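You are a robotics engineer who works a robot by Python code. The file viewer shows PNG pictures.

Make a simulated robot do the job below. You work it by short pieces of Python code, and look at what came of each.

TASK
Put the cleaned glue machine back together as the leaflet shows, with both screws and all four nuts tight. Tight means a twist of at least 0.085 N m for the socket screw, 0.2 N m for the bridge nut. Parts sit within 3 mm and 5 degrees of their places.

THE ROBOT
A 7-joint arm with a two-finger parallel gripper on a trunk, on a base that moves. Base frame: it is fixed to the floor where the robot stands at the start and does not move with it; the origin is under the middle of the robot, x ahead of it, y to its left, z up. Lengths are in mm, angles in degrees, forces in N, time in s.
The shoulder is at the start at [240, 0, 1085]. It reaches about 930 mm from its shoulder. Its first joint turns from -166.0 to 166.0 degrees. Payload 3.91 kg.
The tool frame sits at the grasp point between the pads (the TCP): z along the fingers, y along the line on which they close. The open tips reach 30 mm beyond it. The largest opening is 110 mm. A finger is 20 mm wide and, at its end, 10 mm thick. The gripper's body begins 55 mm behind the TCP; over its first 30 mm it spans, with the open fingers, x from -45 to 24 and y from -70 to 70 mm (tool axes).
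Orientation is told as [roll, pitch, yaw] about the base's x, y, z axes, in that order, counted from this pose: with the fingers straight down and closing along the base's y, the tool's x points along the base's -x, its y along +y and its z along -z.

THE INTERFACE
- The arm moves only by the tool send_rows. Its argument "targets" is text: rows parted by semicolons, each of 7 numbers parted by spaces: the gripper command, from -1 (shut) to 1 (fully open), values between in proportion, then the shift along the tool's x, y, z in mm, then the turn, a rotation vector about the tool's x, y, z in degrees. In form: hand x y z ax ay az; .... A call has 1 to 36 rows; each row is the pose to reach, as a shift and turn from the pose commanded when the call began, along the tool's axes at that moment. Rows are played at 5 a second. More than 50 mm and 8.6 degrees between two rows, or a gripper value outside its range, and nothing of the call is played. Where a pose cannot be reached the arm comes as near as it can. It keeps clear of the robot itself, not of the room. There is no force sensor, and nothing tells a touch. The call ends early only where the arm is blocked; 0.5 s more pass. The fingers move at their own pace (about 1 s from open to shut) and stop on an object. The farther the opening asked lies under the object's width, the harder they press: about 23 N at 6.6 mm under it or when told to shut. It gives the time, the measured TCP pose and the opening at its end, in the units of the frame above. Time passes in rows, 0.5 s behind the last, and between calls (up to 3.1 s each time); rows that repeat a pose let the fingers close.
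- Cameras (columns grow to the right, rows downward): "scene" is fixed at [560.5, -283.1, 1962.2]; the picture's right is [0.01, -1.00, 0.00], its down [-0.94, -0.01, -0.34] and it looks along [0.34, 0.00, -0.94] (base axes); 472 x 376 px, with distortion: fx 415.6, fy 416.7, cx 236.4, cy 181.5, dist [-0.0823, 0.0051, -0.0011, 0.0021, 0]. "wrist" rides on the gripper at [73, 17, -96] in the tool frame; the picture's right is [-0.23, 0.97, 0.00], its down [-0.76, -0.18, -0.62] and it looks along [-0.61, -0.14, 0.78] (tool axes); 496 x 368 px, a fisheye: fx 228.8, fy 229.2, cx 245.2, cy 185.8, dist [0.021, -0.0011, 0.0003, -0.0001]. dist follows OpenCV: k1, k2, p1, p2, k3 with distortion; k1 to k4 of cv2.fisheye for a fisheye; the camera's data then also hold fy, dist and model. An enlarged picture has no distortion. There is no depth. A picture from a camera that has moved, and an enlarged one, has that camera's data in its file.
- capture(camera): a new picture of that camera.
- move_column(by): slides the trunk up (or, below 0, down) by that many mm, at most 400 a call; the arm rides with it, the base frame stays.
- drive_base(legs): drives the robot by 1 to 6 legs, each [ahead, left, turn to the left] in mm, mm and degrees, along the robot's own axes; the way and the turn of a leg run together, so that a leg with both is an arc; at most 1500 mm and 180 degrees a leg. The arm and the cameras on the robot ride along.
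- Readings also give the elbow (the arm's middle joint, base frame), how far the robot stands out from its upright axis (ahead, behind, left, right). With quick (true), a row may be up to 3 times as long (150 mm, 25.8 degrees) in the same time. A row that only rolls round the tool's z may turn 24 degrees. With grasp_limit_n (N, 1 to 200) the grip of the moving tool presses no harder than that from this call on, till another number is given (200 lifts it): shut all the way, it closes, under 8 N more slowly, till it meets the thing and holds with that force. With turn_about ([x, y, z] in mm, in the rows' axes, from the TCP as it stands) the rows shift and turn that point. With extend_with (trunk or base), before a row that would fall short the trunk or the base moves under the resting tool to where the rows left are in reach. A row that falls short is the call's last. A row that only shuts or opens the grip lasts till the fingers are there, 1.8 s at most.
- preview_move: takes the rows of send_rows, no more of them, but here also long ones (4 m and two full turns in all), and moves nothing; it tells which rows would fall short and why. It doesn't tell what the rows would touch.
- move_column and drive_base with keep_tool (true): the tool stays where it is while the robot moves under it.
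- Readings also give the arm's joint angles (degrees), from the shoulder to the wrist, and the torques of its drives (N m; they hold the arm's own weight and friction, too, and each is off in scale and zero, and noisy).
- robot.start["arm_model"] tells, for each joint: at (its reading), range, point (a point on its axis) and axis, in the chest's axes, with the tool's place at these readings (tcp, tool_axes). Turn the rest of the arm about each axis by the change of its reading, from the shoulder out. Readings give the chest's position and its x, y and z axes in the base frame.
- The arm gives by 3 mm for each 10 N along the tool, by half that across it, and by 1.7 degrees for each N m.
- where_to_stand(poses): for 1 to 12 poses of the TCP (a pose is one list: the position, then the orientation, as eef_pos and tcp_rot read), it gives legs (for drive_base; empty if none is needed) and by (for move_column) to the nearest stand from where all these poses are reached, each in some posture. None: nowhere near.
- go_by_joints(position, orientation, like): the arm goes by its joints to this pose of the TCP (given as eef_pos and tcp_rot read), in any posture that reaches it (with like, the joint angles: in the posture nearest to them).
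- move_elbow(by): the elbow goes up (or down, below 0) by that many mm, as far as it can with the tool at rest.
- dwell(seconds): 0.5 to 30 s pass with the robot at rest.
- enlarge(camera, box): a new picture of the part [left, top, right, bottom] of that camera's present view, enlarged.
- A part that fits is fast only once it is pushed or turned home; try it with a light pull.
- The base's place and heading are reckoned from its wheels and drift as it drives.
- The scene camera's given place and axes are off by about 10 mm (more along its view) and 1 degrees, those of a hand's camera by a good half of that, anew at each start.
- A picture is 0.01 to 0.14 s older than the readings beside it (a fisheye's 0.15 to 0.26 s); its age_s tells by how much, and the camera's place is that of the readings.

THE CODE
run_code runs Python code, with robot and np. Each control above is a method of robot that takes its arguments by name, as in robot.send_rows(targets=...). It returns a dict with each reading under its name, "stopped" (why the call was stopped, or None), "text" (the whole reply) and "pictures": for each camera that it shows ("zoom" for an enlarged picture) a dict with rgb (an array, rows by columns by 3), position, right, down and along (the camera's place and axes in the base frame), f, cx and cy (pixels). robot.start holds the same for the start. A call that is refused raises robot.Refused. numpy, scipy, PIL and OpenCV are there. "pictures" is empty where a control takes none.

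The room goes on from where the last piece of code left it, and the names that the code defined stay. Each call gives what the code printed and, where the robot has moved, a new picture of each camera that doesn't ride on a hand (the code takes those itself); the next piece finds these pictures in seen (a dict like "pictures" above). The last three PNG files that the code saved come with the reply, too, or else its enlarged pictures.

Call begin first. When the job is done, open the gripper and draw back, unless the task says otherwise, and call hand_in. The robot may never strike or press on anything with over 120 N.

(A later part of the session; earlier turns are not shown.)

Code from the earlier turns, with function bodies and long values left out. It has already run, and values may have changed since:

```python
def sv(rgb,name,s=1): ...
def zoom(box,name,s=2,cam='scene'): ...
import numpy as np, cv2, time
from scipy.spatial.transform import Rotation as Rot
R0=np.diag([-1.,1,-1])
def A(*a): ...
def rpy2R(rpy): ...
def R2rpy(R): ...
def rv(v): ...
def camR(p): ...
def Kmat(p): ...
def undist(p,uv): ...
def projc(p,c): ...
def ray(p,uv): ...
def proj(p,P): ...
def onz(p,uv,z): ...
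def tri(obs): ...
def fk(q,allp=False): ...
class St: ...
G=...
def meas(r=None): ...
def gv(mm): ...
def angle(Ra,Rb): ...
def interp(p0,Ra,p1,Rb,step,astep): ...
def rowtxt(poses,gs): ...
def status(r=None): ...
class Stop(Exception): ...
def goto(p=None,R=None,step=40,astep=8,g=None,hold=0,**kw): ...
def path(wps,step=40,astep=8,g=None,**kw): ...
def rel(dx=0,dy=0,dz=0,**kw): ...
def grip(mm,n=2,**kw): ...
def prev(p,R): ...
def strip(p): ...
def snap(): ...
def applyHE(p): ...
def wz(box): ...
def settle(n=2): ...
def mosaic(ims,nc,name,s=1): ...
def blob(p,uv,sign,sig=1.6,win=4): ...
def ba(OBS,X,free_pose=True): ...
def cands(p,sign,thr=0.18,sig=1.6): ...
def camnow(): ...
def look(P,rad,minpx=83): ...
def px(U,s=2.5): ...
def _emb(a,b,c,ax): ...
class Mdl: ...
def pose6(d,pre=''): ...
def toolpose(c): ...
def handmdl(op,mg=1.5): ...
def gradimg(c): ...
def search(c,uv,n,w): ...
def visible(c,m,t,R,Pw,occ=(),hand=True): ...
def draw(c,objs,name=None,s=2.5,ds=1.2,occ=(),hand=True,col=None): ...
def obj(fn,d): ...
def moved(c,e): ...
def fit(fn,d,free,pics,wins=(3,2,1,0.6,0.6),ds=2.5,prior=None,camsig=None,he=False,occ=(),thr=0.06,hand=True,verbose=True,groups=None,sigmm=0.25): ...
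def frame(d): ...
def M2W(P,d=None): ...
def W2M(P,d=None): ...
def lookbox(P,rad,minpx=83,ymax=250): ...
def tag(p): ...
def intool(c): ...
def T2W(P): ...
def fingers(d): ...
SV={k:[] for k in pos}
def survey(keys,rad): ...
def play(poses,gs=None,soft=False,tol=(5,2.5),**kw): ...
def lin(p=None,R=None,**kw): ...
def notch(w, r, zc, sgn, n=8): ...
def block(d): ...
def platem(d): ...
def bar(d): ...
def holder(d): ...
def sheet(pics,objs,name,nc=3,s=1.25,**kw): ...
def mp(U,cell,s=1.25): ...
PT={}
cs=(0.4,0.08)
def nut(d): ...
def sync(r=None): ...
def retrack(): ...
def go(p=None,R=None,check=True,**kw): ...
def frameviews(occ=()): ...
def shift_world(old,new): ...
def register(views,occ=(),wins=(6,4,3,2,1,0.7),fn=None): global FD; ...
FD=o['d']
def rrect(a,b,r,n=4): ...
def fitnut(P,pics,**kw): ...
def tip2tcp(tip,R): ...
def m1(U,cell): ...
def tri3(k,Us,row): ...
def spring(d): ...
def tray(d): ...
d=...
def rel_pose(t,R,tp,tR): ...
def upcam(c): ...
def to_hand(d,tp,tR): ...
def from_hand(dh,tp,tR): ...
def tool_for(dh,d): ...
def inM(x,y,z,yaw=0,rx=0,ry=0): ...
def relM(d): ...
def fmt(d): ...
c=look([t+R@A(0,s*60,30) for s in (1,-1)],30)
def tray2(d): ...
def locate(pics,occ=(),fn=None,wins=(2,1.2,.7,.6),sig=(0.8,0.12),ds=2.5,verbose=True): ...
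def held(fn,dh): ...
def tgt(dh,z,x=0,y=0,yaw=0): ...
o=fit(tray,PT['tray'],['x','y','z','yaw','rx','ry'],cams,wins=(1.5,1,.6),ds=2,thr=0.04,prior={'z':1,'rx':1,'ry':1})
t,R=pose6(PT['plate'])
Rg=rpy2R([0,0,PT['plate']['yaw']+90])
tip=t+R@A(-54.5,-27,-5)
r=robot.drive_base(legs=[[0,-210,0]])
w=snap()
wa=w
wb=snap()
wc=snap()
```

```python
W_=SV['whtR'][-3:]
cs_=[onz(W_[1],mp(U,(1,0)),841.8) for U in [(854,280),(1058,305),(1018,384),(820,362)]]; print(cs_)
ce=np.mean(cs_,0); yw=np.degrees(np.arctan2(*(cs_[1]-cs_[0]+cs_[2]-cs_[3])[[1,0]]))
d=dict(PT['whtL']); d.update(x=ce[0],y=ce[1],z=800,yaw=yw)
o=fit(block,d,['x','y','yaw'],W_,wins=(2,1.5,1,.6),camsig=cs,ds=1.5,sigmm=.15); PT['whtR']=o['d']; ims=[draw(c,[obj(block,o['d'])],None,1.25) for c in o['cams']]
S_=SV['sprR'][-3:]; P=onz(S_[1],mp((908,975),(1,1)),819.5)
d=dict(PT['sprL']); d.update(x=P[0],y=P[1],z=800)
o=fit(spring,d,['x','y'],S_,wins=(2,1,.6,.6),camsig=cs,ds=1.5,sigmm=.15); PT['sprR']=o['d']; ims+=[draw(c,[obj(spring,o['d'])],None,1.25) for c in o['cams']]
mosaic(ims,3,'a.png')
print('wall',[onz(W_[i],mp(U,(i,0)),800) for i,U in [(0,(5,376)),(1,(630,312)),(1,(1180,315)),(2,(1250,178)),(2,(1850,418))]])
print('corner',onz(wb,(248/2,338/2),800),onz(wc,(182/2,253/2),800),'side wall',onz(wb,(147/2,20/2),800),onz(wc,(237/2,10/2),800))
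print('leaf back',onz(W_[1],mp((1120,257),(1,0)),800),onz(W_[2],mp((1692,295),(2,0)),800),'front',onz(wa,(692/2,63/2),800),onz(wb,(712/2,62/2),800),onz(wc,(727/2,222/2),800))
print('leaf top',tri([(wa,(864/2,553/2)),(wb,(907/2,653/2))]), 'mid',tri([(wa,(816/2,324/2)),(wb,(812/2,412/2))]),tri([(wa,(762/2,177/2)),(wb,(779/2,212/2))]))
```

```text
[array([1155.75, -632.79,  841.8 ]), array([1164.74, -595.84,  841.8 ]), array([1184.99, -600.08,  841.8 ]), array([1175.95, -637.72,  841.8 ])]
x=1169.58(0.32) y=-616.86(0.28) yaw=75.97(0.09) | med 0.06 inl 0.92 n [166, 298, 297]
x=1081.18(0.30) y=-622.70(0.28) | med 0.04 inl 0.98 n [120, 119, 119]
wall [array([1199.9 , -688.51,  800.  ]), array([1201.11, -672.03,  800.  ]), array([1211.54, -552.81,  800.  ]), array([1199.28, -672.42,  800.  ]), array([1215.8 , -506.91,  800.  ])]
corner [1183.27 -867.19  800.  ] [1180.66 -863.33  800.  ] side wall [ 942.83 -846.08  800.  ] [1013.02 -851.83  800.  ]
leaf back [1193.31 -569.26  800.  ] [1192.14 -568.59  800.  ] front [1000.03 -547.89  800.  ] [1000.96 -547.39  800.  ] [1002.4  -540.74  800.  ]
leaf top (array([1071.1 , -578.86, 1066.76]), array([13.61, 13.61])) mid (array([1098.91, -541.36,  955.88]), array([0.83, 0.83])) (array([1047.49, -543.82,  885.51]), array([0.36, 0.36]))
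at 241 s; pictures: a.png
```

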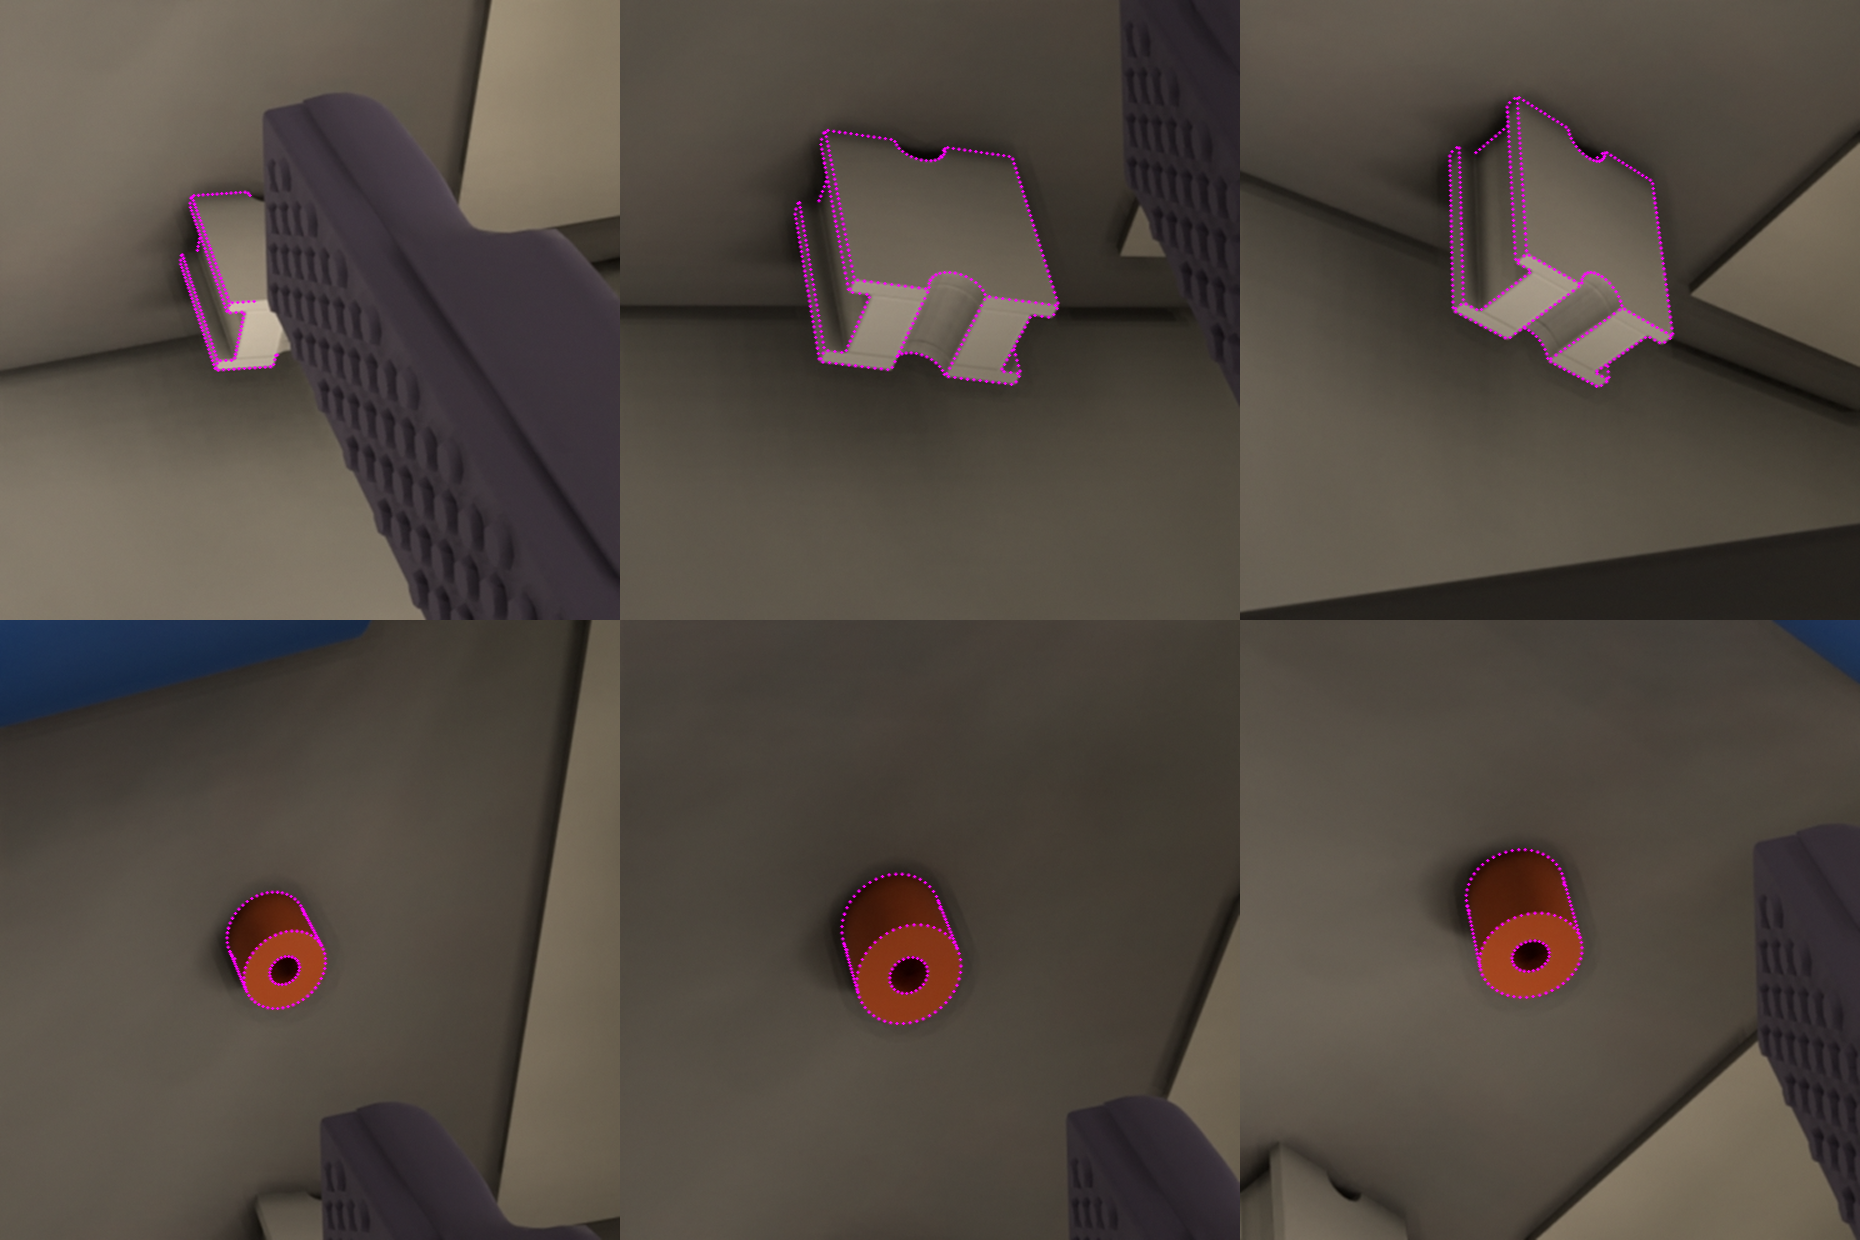

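```python
def handpts(op):
    def bx(x0,x1,y0,y1,z0,z1): return [(x,y,z) for x in np.linspace(x0,x1,3) for y in np.linspace(y0,y1,5) for z in np.linspace(z0,z1,3)]
    P=bx(-26,26,-72,72,-55,-112)+bx(-45,-24,-55,30,-55,-115)+bx(57,97,5,42,-86,-125)+bx(-10,10,op/2,op/2+11,10,30)+bx(-10,10,-op/2-11,-op/2,10,30)+bx(-12,12,op/2,op/2+18,-55,10)+bx(-12,12,-op/2-18,-op/2,-55,10)
    P+=[(48*np.cos(a),48*np.sin(a),z) for a in np.arange(12)*np.pi/6 for z in (-115,-160,-205,-245)]
    return np.array(P)
def nook(p,R,op):
    P=handpts(op)@R.T+p
    wall=(1205.5+0.089*(P[:,1]+617)-P[:,0]).min()
    side=(-547.5-0.111*(P[:,0]-1001))-P[:,1]; front=((1001+0.089*(P[:,1]+547.5)+0.58*(P[:,2]-800))-P[:,0])*0.866
    leaf=np.maximum(side,front).min()
    rol=np.where(abs(P[:,1]+657)<95,np.hypot(P[:,0]-986,P[:,2]-835)-22,99).min()
    return A(wall,leaf,rol,P[:,2].min()-800)
wr=PT['whtR']
for yw in (15,22,28,35):
    for th in (30,38,45):
        for ro in (0,6):
            R=rpy2R([ro,-th,yw]); tip=A(wr['x'],wr['y'],829)+R[:,2]*12
            print(yw,th,ro,nook(tip2tcp(tip,R),R,58))
s=PT['sprR']; Rg=rpy2R([0,0,85]); tip=A(s['x'],s['y'],806); print('spring',nook(tip2tcp(tip,Rg),Rg,34))
go([1060,-660,960],85); grip(34,4); go(tip2tcp(tip+A(0,0,40),Rg),Rg); print(status(),G.r['elbow'])
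c=look([s['x'],s['y'],810],22); o=fit(spring,s,['x','y'],[c],wins=(2,1,.6),ds=1.5); draw(c,[obj(spring,o['d'])],'a.png',1.5)
```

```text
15 30 0 [  8.32 -11.71  32.53  13.61]
15 30 6 [ 6.89 -2.89 35.5  10.04]
15 38 0 [ 7.75 -7.88 18.43 13.39]
15 38 6 [ 5.87  1.25 20.27 10.14]
15 45 0 [ 7.47 -4.67  3.51 13.44]
15 45 6 [ 5.24  4.7   5.63 10.53]
22 30 0 [ 4.54 -6.44 32.84 13.61]
22 30 6 [ 2.48  2.37 36.81 10.04]
22 38 0 [ 4.   -1.44 18.96 13.39]
22 38 6 [ 2.41  7.76 22.02 10.14]
22 45 0 [ 3.74  2.75  4.54 13.44]
22 45 6 [ 1.82  8.31  8.   10.53]
28 30 0 [ 1.68 -1.24 34.4  13.61]
28 30 6 [-2.89  7.45 39.23 10.04]
28 38 0 [ 1.17  4.7  21.02 13.39]
28 38 6 [-0.15  9.37 25.08 10.14]
28 45 0 [ 0.93  8.59  7.13 13.44]
28 45 6 [-0.71  9.43 11.74 10.53]
35 30 0 [-1.52  5.54 37.81 13.61]
35 30 6 [-8.62 11.31 43.63 10.04]
35 38 0 [-1.65 10.28 24.85 13.39]
35 38 6 [-2.65 11.24 30.52 10.14]
35 45 0 [-1.87 10.09 11.51 13.44]
35 45 6 [-3.16 11.3  17.74 10.53]
spring [51.49 18.02 37.87  6.  ]
t=246 p=[1081.4 -621.1  874.6] rpy=[-0.3  0.  85. ] dev=[ 0.12  1.34 -1.24]/0.27 open=33.5 q=[-15  99 100  86  80  80  26] tq=[-0.38 27.76 -7.86 -0.54  0.08 -0.06  0.04]  [924.7, -301.2, 1132.6]
x=1081.19(0.06) y=-622.73(0.07) | med 0.02 inl 1.00 n [119]
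at 246 s; pictures: scene, a.png
```

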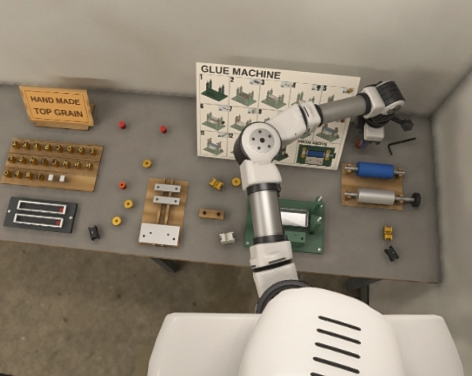

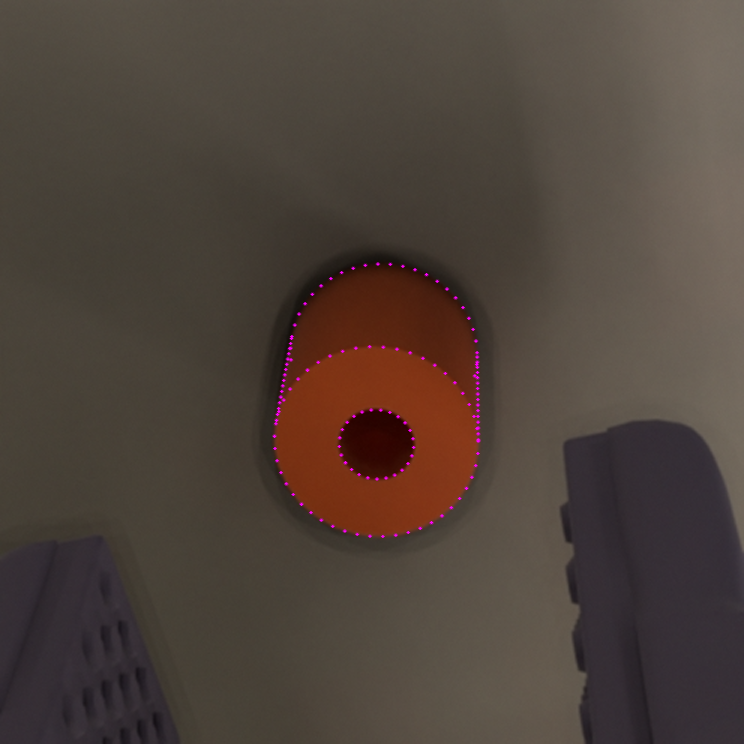

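```python
go(tip2tcp(tip,Rg),Rg,step=12); grip(0,6); print(status())
go(G.p+A(0,-10,100),step=25)
Rs=rpy2R([0,0,30]); tipS=A(832,-605,806.2)
go([950,-630,990],60); go(tip2tcp(tipS+A(0,0,110),Rs),Rs); print(status(),G.r['elbow'])
print(prev(tip2tcp(tipS,Rs),Rs))
go(tip2tcp(tipS+A(0,0,8),Rs),Rs,step=20); go(tip2tcp(tipS,Rs),Rs,step=3); print(status()); grip(32,4); go(G.p+A(0,0,60),step=20)
PT['sprR'].update(x=tipS[0],y=tipS[1]); c=look([tipS[0],tipS[1],810],22); o=fit(spring,PT['sprR'],['x','y'],[c],wins=(2,1,.6),ds=1.5); PT['sprR']=o['d']; draw(c,[obj(spring,o['d'])],'a.png',1.2)
grip(100,4); go([830,-660,950],0)
survey(['brsR','blkR','steel','blue'],[30,30,110,90])
mosaic([SV[k][-1]['rgb'] for k in ['brsR','blkR','steel','blue']],2,'b.png',1.5)
```

```text
t=250 p=[1079.8 -622.8  836.5] rpy=[-0.3  0.  85. ] dev=[-1.26 -0.08  0.42]/0.28 open=16.7 q=[-15  96 103  86  83  77  25] tq=[ 0.03 27.74 -7.5  -0.73  0.04  0.    0.03] 
t=254 p=[ 831.5 -600.3  947.1] rpy=[ 0.2  0.  29.9] dev=[-0.5  4.7  0.9]/0.22 open=16.7 q=[-25 105  85 131  75  84  44] tq=[-0.2  17.89 -7.01 -1.41  0.09 -0.04 -0.02]  [899.2, -249.7, 1181.9]
every row is in reach
t=258 p=[ 830.8 -604.8  835.8] rpy=[ 0.2  0.  29.9] dev=[-1.07  0.13 -0.4 ]/0.20 open=16.7 q=[-21  98 101 131  91  76  40] tq=[-0.06 19.81 -6.72 -0.34 -0.04 -0.03  0.08] 
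x=831.15(0.07) y=-604.62(0.06) | med 0.03 inl 0.99 n [118]
at 264 s; pictures: scene, a.png, b.png
```

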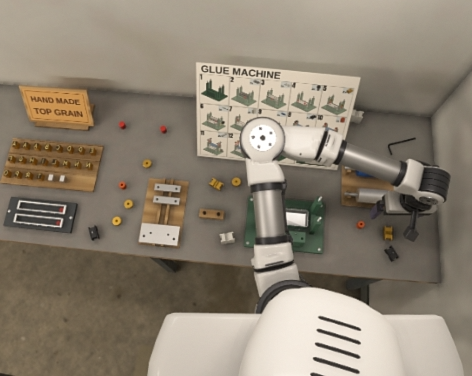

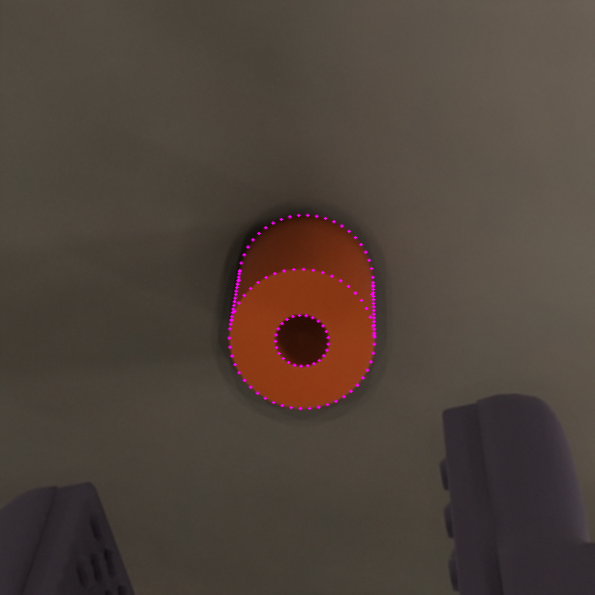

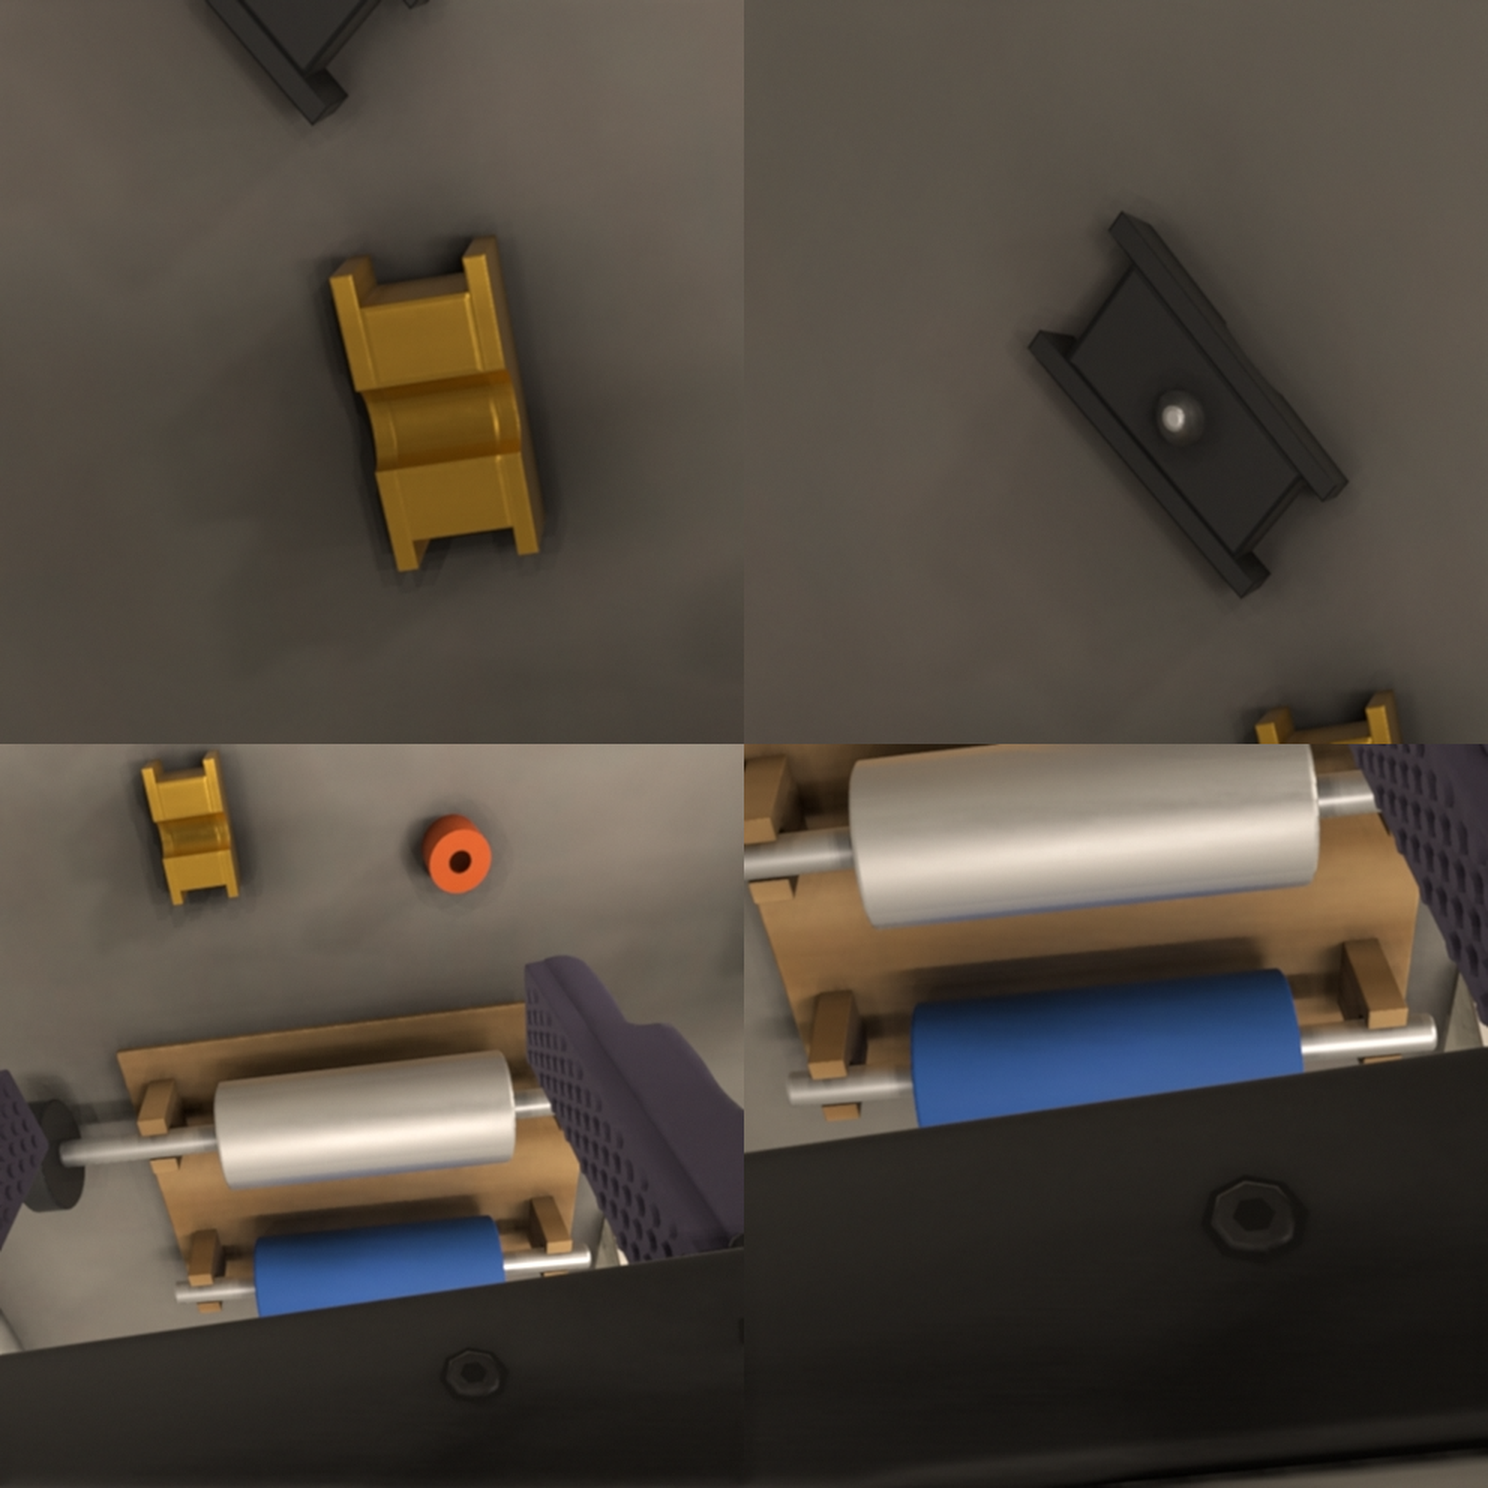

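```python
_go=go
def go(p=None,R=None,check=True,**kw):
    kw.setdefault('hold',3); kw.setdefault('tol',(9,3)); r=(lin if check else goto)(p,R,**kw)
    if np.linalg.norm(meas()[0]-G.p)>2.6 and not getattr(G,'contact',False): r=settle(4)
    retrack(); return r
res=[]
for yw in (18,21,24,27,30):
    for th in (36,39,42,45):
        for ro in (0,4,8,12):
            R=rpy2R([ro,-th,yw]); tip=A(wr['x'],wr['y'],826)+rv([0,0,yw])@A(5,0,0)
            m=nook(tip2tcp(tip,R),R,50); res.append((min(m[0]+4,m[1],m[2]-3),yw,th,ro,m))
res.sort(key=lambda x:-x[0])
for r_ in res[:14]: print(r_)
```

```text
(np.float64(11.322793200539763), 18, 42, 8, array([ 7.32, 12.17, 16.32, 15.59]))
(np.float64(10.253733214529007), 18, 39, 8, array([ 7.19, 10.25, 21.58, 15.81]))
(np.float64(10.026356722417859), 24, 42, 4, array([ 6.03, 11.6 , 15.87, 17.44]))
(np.float64(9.965319684947872), 18, 42, 12, array([ 5.97, 15.29, 18.45, 13.75]))
(np.float64(9.964065858571303), 21, 42, 8, array([ 5.96, 14.59, 17.38, 15.59]))
(np.float64(9.926494370998398), 18, 39, 12, array([ 5.93, 15.02, 23.66, 13.89]))
(np.float64(9.919265477571571), 18, 36, 12, array([ 5.92, 14.76, 29.87, 14.07]))
(np.float64(9.837331267692434), 21, 39, 8, array([ 5.84, 13.23, 22.68, 15.81]))
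(np.float64(9.737596118579177), 21, 36, 8, array([ 5.74, 11.04, 28.71, 16.07]))
(np.float64(9.337149228758108), 24, 39, 4, array([ 5.82,  9.34, 21.4 , 17.76]))
(np.float64(8.94650317151968), 30, 42, 0, array([ 4.95, 11.7 , 15.31, 19.31]))
(np.float64(8.778813777737696), 27, 42, 4, array([ 4.78, 14.51, 17.24, 17.44]))
(np.float64(8.732307760394406), 21, 45, 12, array([ 4.73, 16.04, 12.51, 13.64]))
(np.float64(8.68748402046731), 24, 42, 8, array([ 4.69, 15.08, 18.78, 15.59]))
at 264 s; pictures: none, as the robot has not moved
```

```python
Rg=rpy2R([7,-40,21]); tip=A(wr['x'],wr['y'],826)+rv([0,0,21])@A(5,0,0); pg=tip2tcp(tip,Rg)
app=-Rg[:,2]
for s in (0,20,45): print(s,nook(pg+app*s,Rg,51))
p2=pg+app*45+A(0,-30,30); print(nook(p2,Rg,51))
go([950,-680,980],[0,-10,15]); grip(51,4); go(p2,Rg,step=25); print(status(),G.r['elbow'])
go(pg+app*45,Rg,step=12); print(status(),G.r['elbow'])
c=look([wr['x'],wr['y'],822],40); o=fit(block,wr,['x','y','yaw'],[c],wins=(2,1,.6),ds=1.5)
draw(c,[obj(block,o['d'])],'a.png',1.6); w=snap(); sv(w['rgb'],'b.png',2); z=zoom([320,80,430,170],'c.png',2)
```

```text
0 [ 5.95 12.18 20.29 16.16]
20 [16.38 20.25 22.27 31.37]
45 [29.41 30.35 34.28 50.38]
[26.74 60.35 63.61 80.38]
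t=269 p=[1133.1 -669.8  913. ] rpy=[  6.7 -40.   21.2] dev=[ 0.23  0.88 -0.04]/0.22 open=51.3 q=[  2 106 112  82 108  88  71] tq=[-0.42 30.28 -6.65 -1.88  0.67  0.18 -0.01]  [916.6, -408.5, 1173.2]
t=270 p=[1133.5 -640.   882.7] rpy=[  6.7 -40.   21.2] dev=[ 0.6   0.7  -0.32]/0.22 open=51.3 q=[ -1 105 114  87 110  86  68] tq=[ 0.02 28.53 -6.7  -1.82  0.62  0.25  0.07]  [923.0, -385.1, 1165.4]
x=1169.86(0.10) y=-616.38(0.05) yaw=75.94(0.20) | med 0.06 inl 0.98 n [297]
at 270 s; pictures: scene, a.png, b.png, c.png
```

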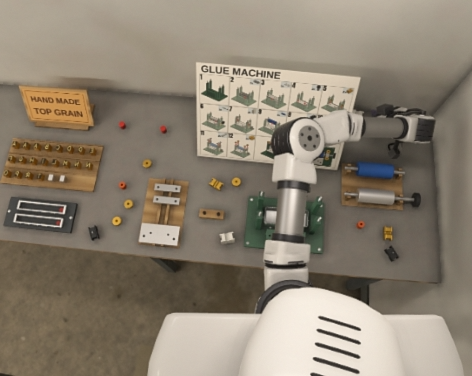

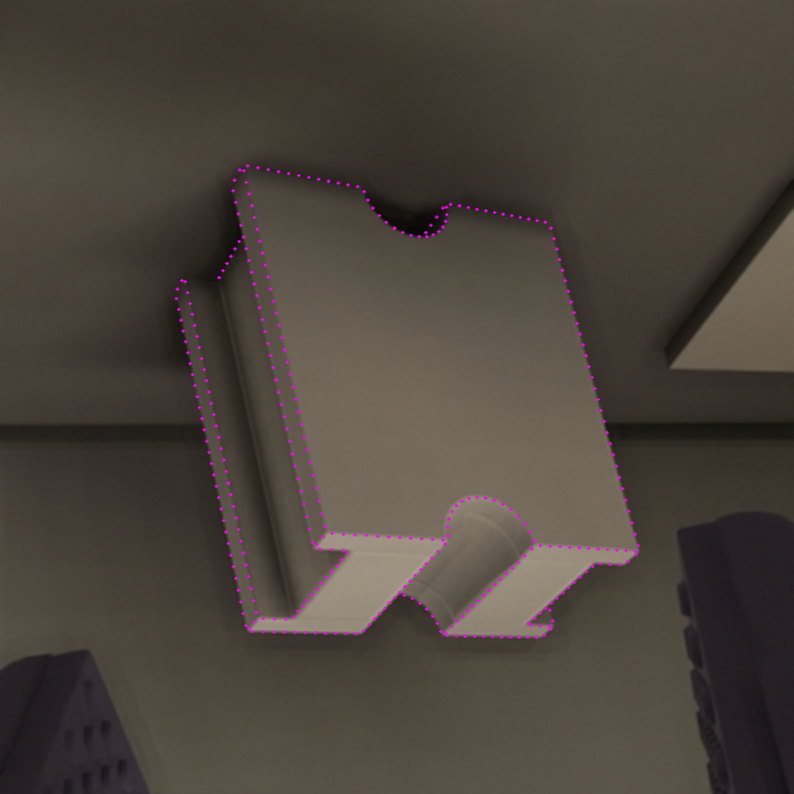

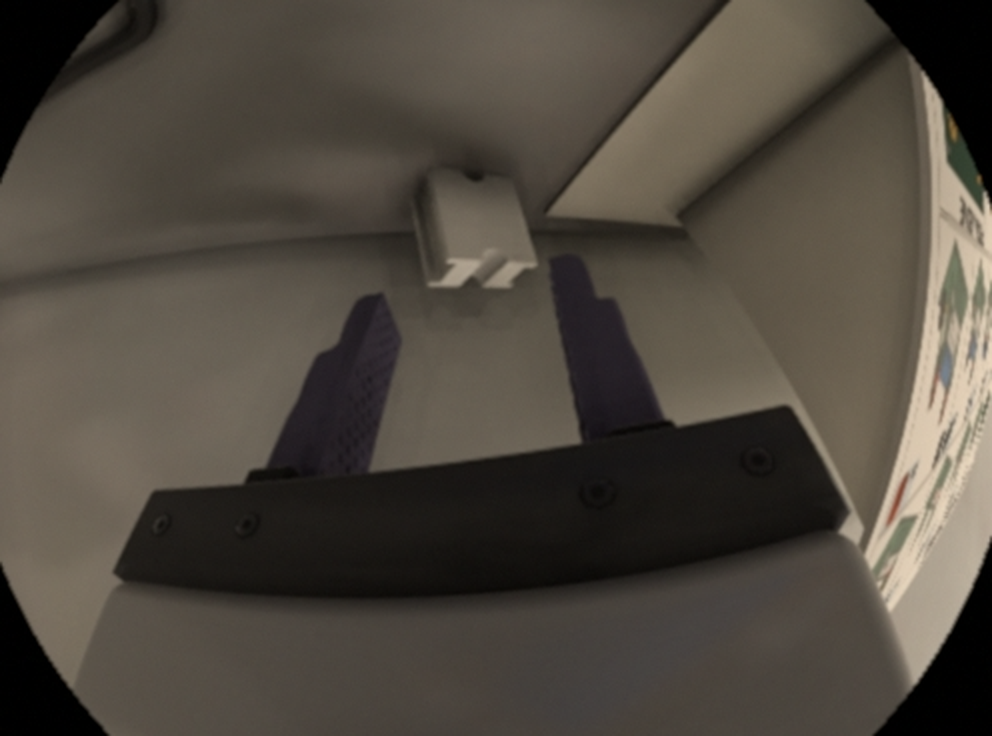

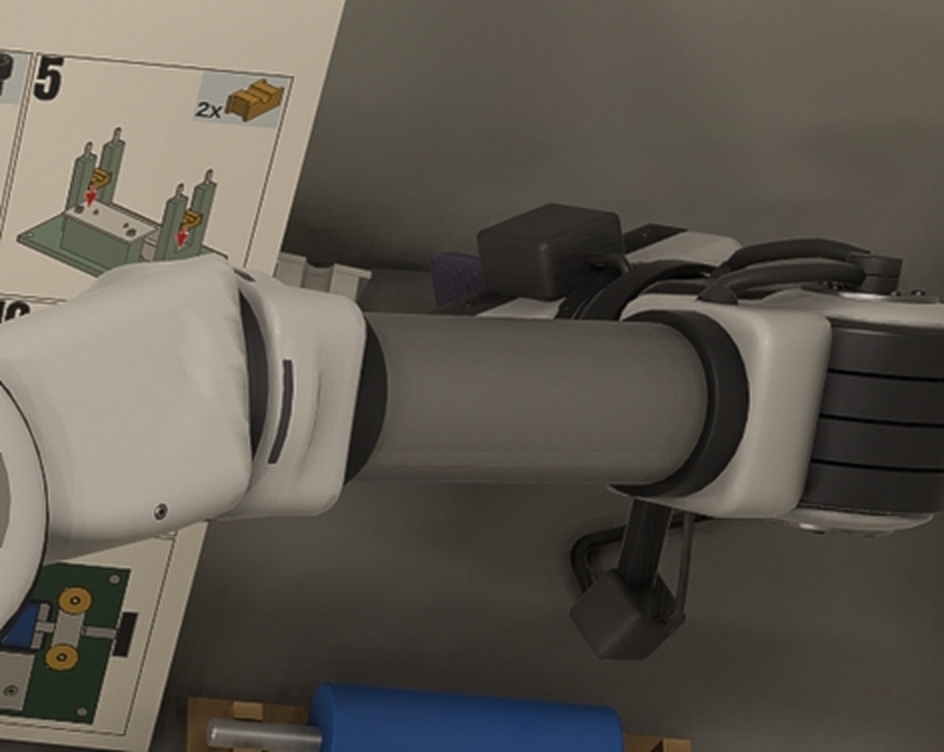

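```python
PT['whtR']=wr=o['d']; t,R=pose6(wr)
C=np.array([(x,y,z) for x in (-19,19) for y in (-10.35,10.35) for z in (22,41.8)])@R.T+t
Ct=(C-pg)@Rg; print(Ct); dy=(Ct[:,1].max()+Ct[:,1].min())/2; pg2=pg+Rg[:,1]*dy; print(dy,nook(pg2,Rg,51))
go(pg2+app*20,Rg,step=8); go(pg2,Rg,step=5); print(status())
c0=look([wr['x'],wr['y'],822],40)
G.contact=True; grip(0,8,grasp_limit_n=12); print(status())
c1=look([wr['x'],wr['y'],822],40)
mosaic([draw(c,[obj(block,wr)],None,1.8) for c in (c0,c1)],2,'a.png')
```

```text
[[  7.94 -20.81  25.99]
 [ -4.79 -18.96  10.94]
 [ 20.92  -7.68  16.63]
 [  8.19  -5.84   1.58]
 [ -8.78   8.35  43.71]
 [-21.51  10.2   28.65]
 [  4.2   21.48  34.35]
 [ -8.53  23.33  19.29]]
1.2571821914328893 [ 6.59 11.11 19.88 16.28]
t=273 p=[1157.5 -623.1  848.6] rpy=[  6.7 -40.   21.2] dev=[ 0.33  1.05 -0.32]/0.22 open=51.3 q=[ -2 102 117  83 112  82  70] tq=[-0.07 30.18 -6.44 -1.67  0.6   0.21  0.04] 
t=277 p=[1156.  -623.9  849.6] rpy=[  6.7 -40.   21.3] dev=[-1.17  0.25  0.68]/0.24 open=20.5 q=[ -2 102 117  83 112  82  70] tq=[-0.11 29.83 -6.61 -1.94  0.66  0.25  0.04]
at 277 s; pictures: scene, a.png
```

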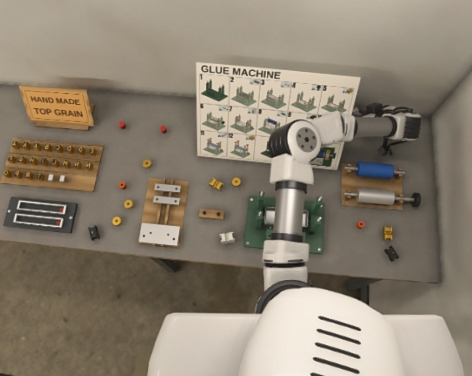

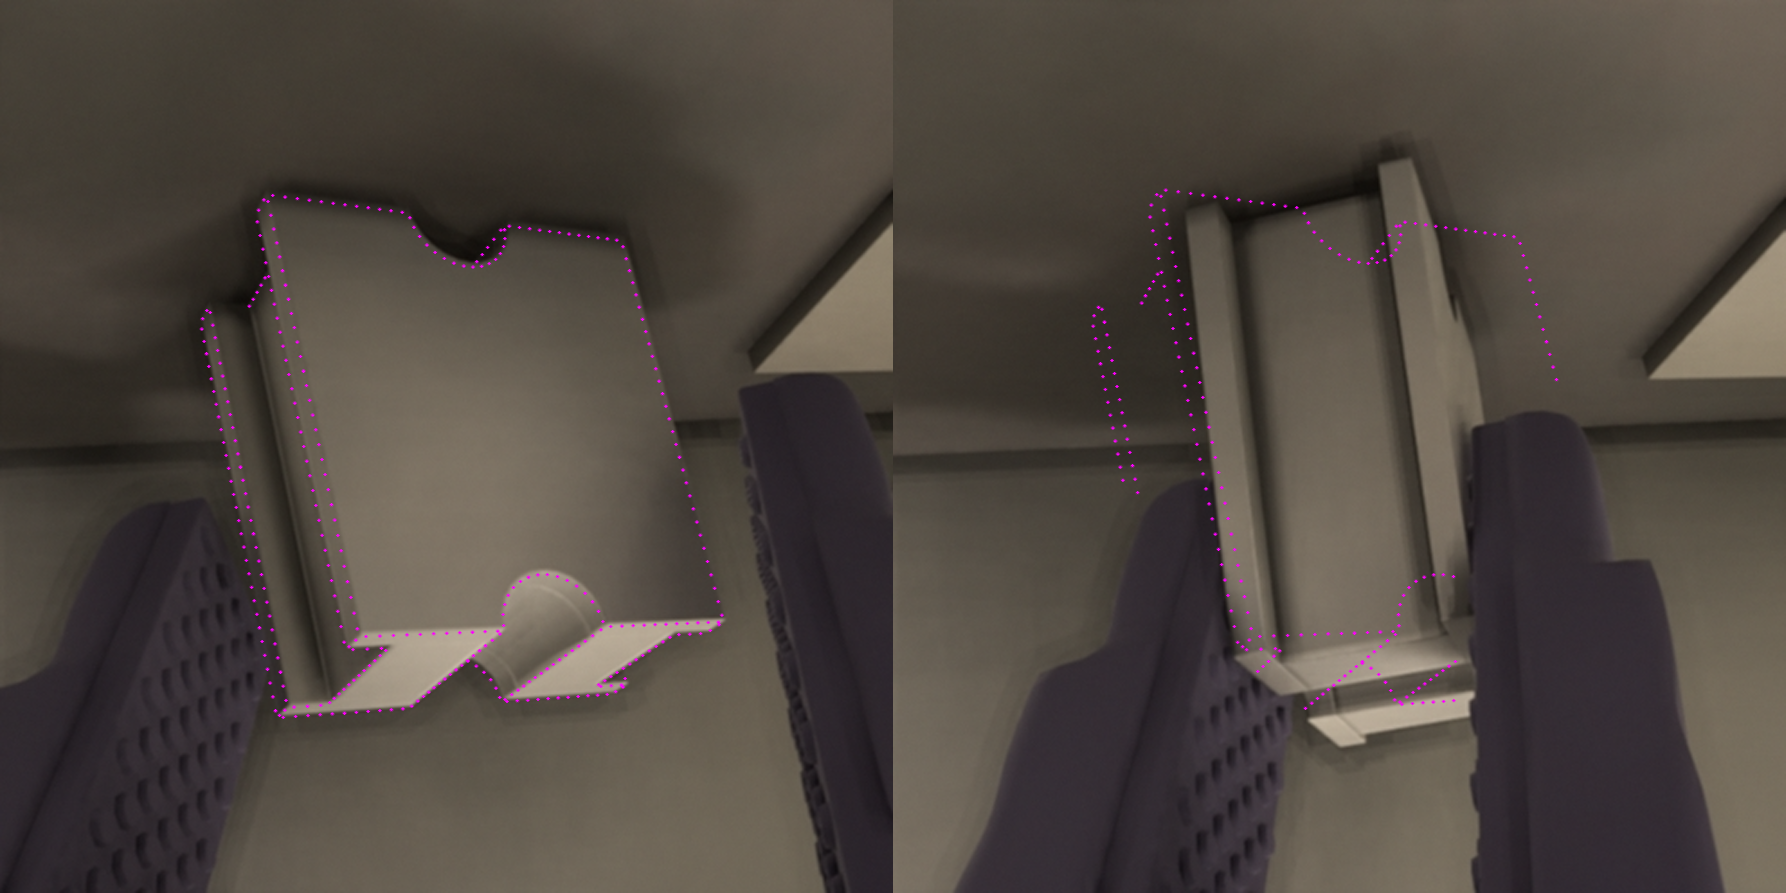

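```python
grip(0,4,grasp_limit_n=200); G.contact=False
go(G.p+app*15+A(0,-3,8),step=6); go(G.p+app*30+A(0,-35,30),step=12); go(G.p+A(-40,-10,60),step=20); print(status())
c=look(T2W([0,0,30]),35)
# start: upright block, long axis along the tool's heading
Rb=Rg@R0@rv([0,40,0]); e=Rot.from_matrix(Rb).as_euler('xyz',degrees=True)
d0=dict(wr); d0.update(x=wr['x']+2,y=wr['y'],z=801,rx=e[0],ry=e[1],yaw=e[2]); dh=to_hand(d0,pg2,Rg); print(fmt(dh))
o=fit(block,dh,['x','y','z','rx','ry','yaw'],[upcam(c)],wins=(4,3,2,1.5,1,.6,.6),ds=1.5,sigmm=.15)
mosaic([draw(upcam(c),[obj(block,dd)],None,1.8) for dd in (dh,o['d'])],2,'a.png')
```

```text
t=283 p=[1094.5 -687.6  981.2] rpy=[  7.  -40.2  21. ] dev=[ 2.09 -0.11  0.08]/0.18 open=20.2 q=[  3 113 108  86 102  94  70] tq=[-0.07 27.34 -6.67 -2.36  0.74  0.22  0.07] 
x=-18.14 y=-3.74 z=-47.24 rx=-0.00 ry=40.00 yaw=-0.00
x=-17.90(0.20) y=-3.70(0.08) z=-48.74(0.29) rx=-1.28(0.19) ry=40.34(0.27) yaw=-2.46(0.25) | med 0.05 inl 0.88 n [129]
at 283 s; pictures: scene, a.png
```

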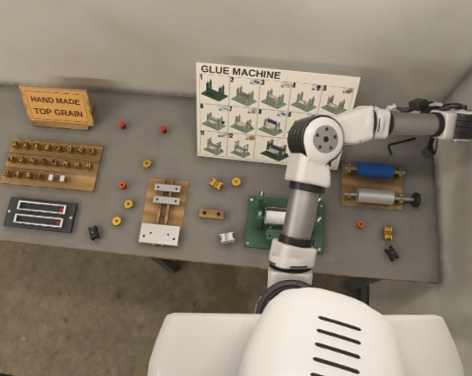

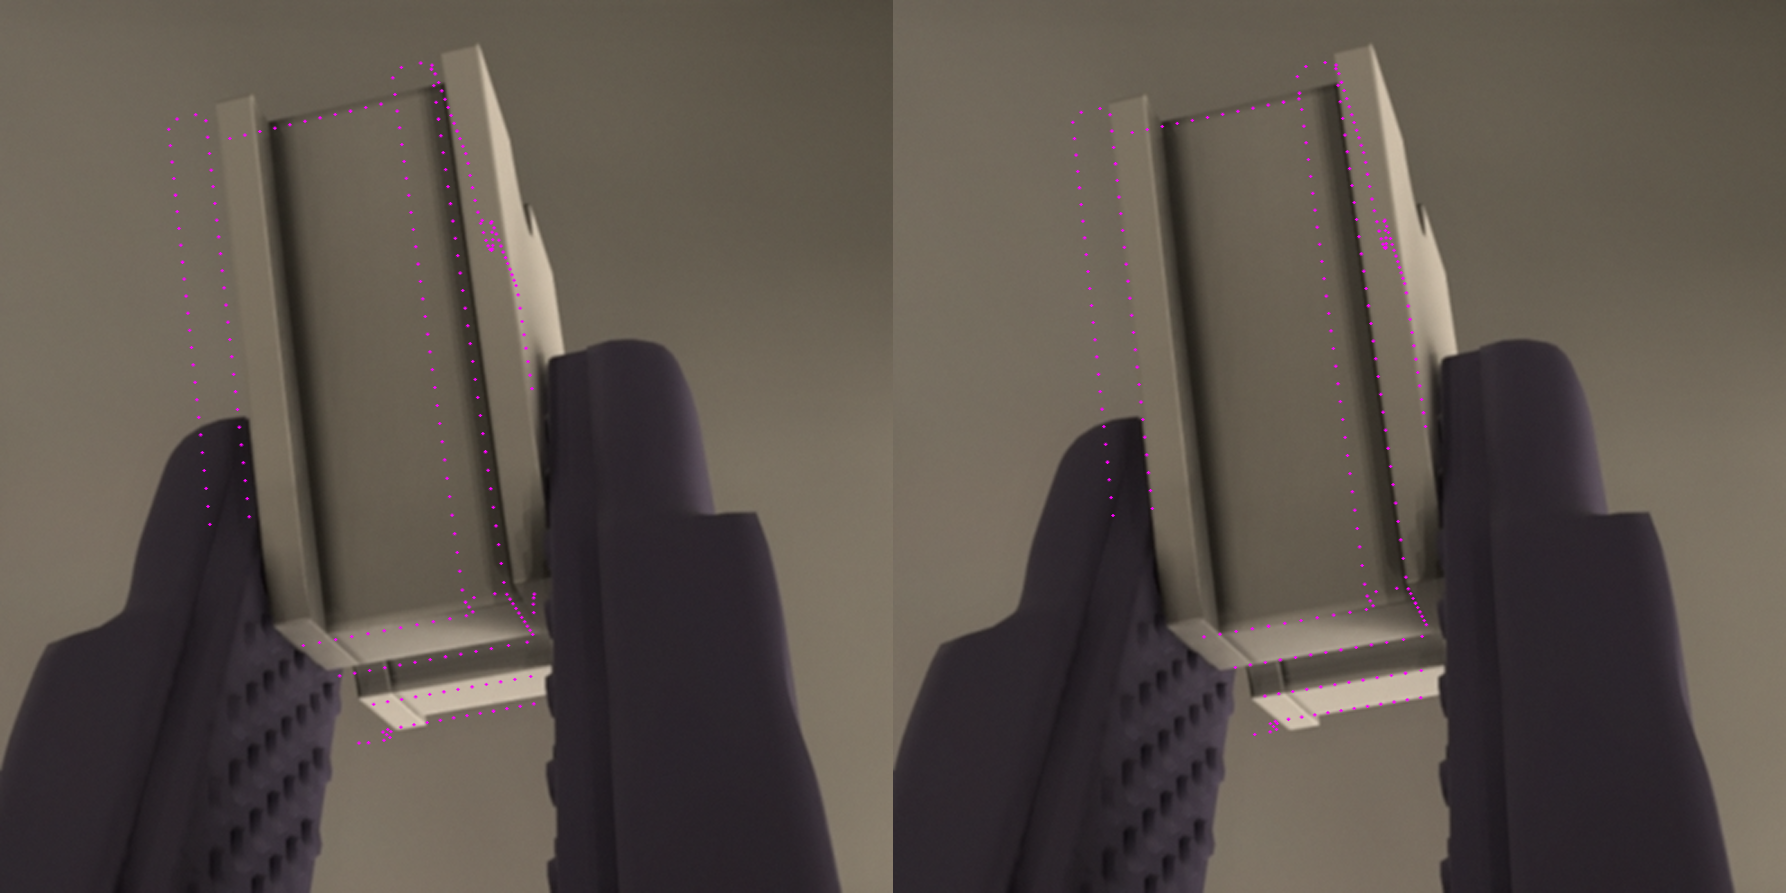

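```python
dh.update(y=0,z=-48.7,x=-17.9)
o=fit(block,dh,['x','y','z','rx','ry','yaw'],[upcam(c)],wins=(1.5,1,.6,.6),ds=1.5,sigmm=.15); dh=o['d']; im0=draw(upcam(c),[obj(block,dh)],None,1.5)
dS=dict(x=768,y=-595,z=800,yaw=60,rx=0,ry=0)
p,R=tool_for(dh,dS); print(p,R2rpy(R),prev(p,R))
go([950,-670,990],[0,-30,45]); go(p+A(0,0,100),R); print(status(),G.r['elbow'])
go(p+A(0,0,10),R,step=15); G.contact=True; go(p+A(0,0,0.2),R,step=2.5); print(status())
grip(34,5); G.contact=False; go(G.p-R[:,2]*45,step=12)
PT['whtR'].update(dS); c=look([768,-595,820],35); o=fit(block,PT['whtR'],['x','y','yaw'],[c],wins=(2,1,.6),ds=1.5); PT['whtR']=o['d']
mosaic([im0,draw(c,[obj(block,o['d'])],None,1.5)],2,'a.png')
go(G.p+A(0,0,60))
```

```text
x=-18.42(0.14) y=-0.04(0.06) z=-47.96(0.20) rx=0.03(0.14) ry=40.28(0.21) yaw=-0.38(0.19) | med 0.04 inl 0.91 n [205]
[ 759.36 -609.59  848.49] [ -0.36 -40.28  60.52] every row is in reach
t=286 p=[ 759.3 -607.7  949.8] rpy=[ -0.2 -40.1  60.6] dev=[-0.06  1.79  1.19]/0.27 open=20.2 q=[  9 115 100 127  67 107 -11] tq=[-0.36 18.93 -5.85 -1.58 -0.06  0.52  0.14]  [885.1, -447.2, 1235.4]
t=290 p=[ 759.7 -608.5  849.1] rpy=[ -0.3 -40.1  60.6] dev=[0.34 1.09 0.41]/0.22 open=20.2 q=[ 14 106 113 126  79 101 -15] tq=[-0.01 20.78 -5.75 -0.56 -0.2   0.54  0.07] 
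x=768.44(0.07) y=-593.44(0.10) yaw=60.17(0.13) | med 0.05 inl 0.98 n [291]
at 294 s; pictures: scene, a.png
```

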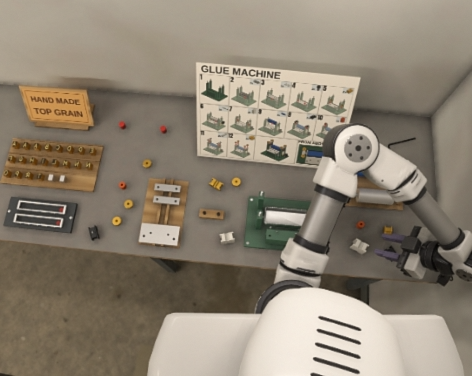

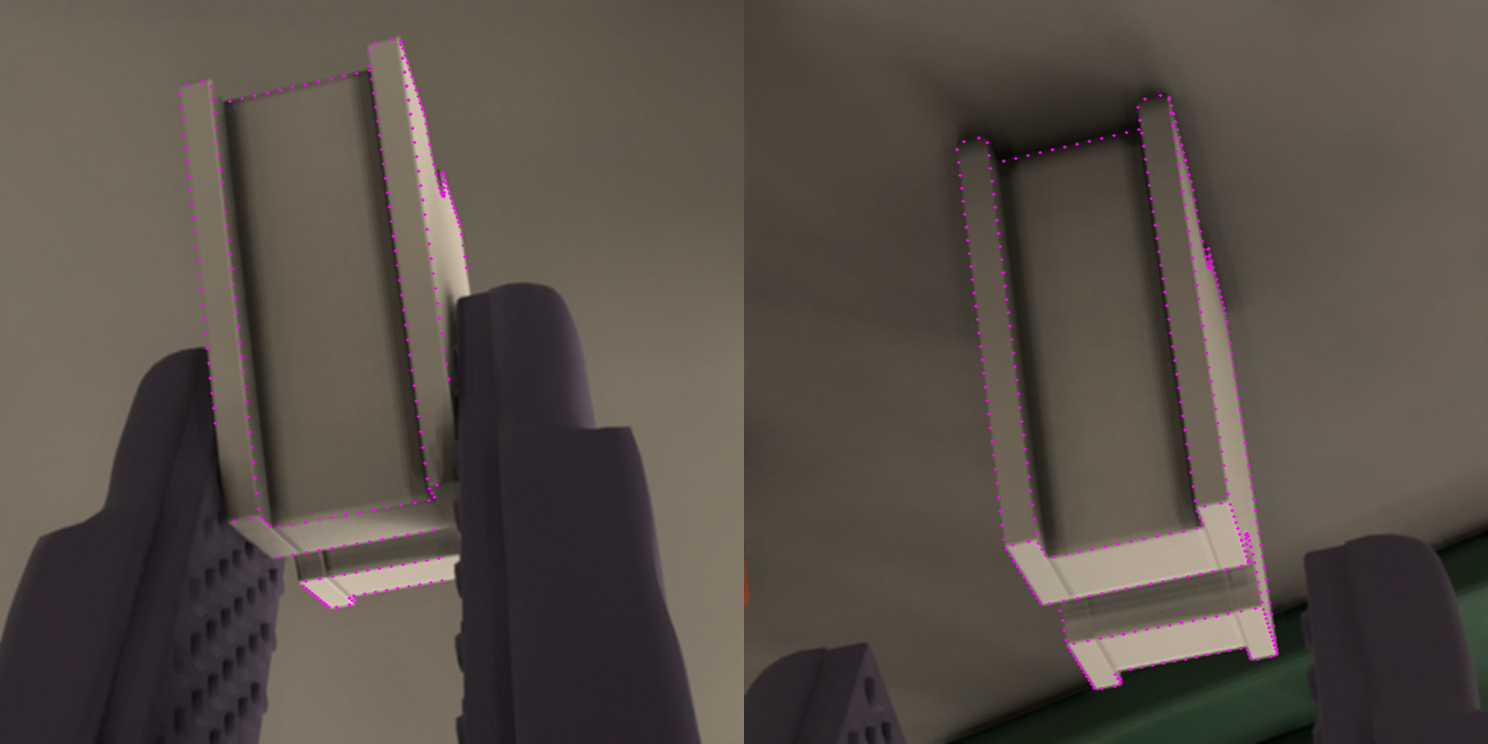

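```python
go([880,-600,1020],[0,0,20]); grip(100,3); go([940,-480,1060],0)
r=robot.drive_base(legs=[[-118,68,0]]); print(r['text']); G.r=robot.dwell(seconds=1); sync()
OCC=[obj(tray2,PT['tray'])]
o=register([([840,-400,1020],-5),([840,-390,1020],55),([830,-380,1020],115),([815,-400,1020],175)],occ=OCC)
print(status()); print(fmt(FD)); print(o['E'])
old=dict(FD); FD=o['d']; shift_world(old,FD); OCC=[obj(tray2,PT['tray'])]
sheet(o['cams'][:6],[obj(frame,FD)],'a.png',ds=2,s=1,occ=OCC)
```

```text
t: 301.0
eef_pos: [823.5, -409.4, 1059.4]
tcp_rot: [-0.1, 0.0, 0.4]
opening: 99.9
joint angles: [-45.1, 104.3, 69.2, 118.8, 67.1, 100.5, 101.1]
joint torques: [-0.08, 19.9, -6.96, -1.75, -0.05, -0.02, 0.05]
elbow: [719.8, -70.4, 1182.1]
trunk travel left (down, up): [-599.0, 84.0]
robot x, y, heading: [216.0, -295.0, -0.2]
stands out: [654.0, 340.0, 340.0, 340.0]
chest position: [353.1, -291.2, 1084.8]
chest axes: [[1.0, -0.0025, 0.0004], [0.0025, 1.0, -0.0002], [-0.0004, 0.0002, 1.0]]
x=846.90(0.20) y=-392.37(0.20) yaw=-4.95(0.04) | med 0.21 inl 0.71 n [420, 451, 471, 636, 459, 443, 455, 374]
x=846.87(0.20) y=-392.47(0.20) z=809.57(0.20) yaw=-4.95(0.04) | med 0.17 inl 0.71 n [412, 432, 456, 613, 451, 426, 448, 364]
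t=311 p=[ 814.1 -400.5 1020.8] rpy=[  0.1   0.  174.9] dev=[-0.72 -0.4   0.64]/0.11 open=99.9 q=[-50 109  76 123  66  90 -71] tq=[-0.41 17.31 -6.47 -1.93  0.04 -0.02  0.14] 
x=845.35 y=-395.45 z=809.85 rx=0.00 ry=0.00 yaw=-5.08
[[ 0.3   0.13 -0.04  0.06 -0.06  0.05]
 [ 0.18  0.25  0.27  0.01  0.04 -0.08]
 [-0.19 -0.24  0.25 -0.04  0.02  0.01]
 [-0.29 -0.15 -0.48 -0.07  0.02  0.01]]
at 311 s; pictures: scene, a.png
```

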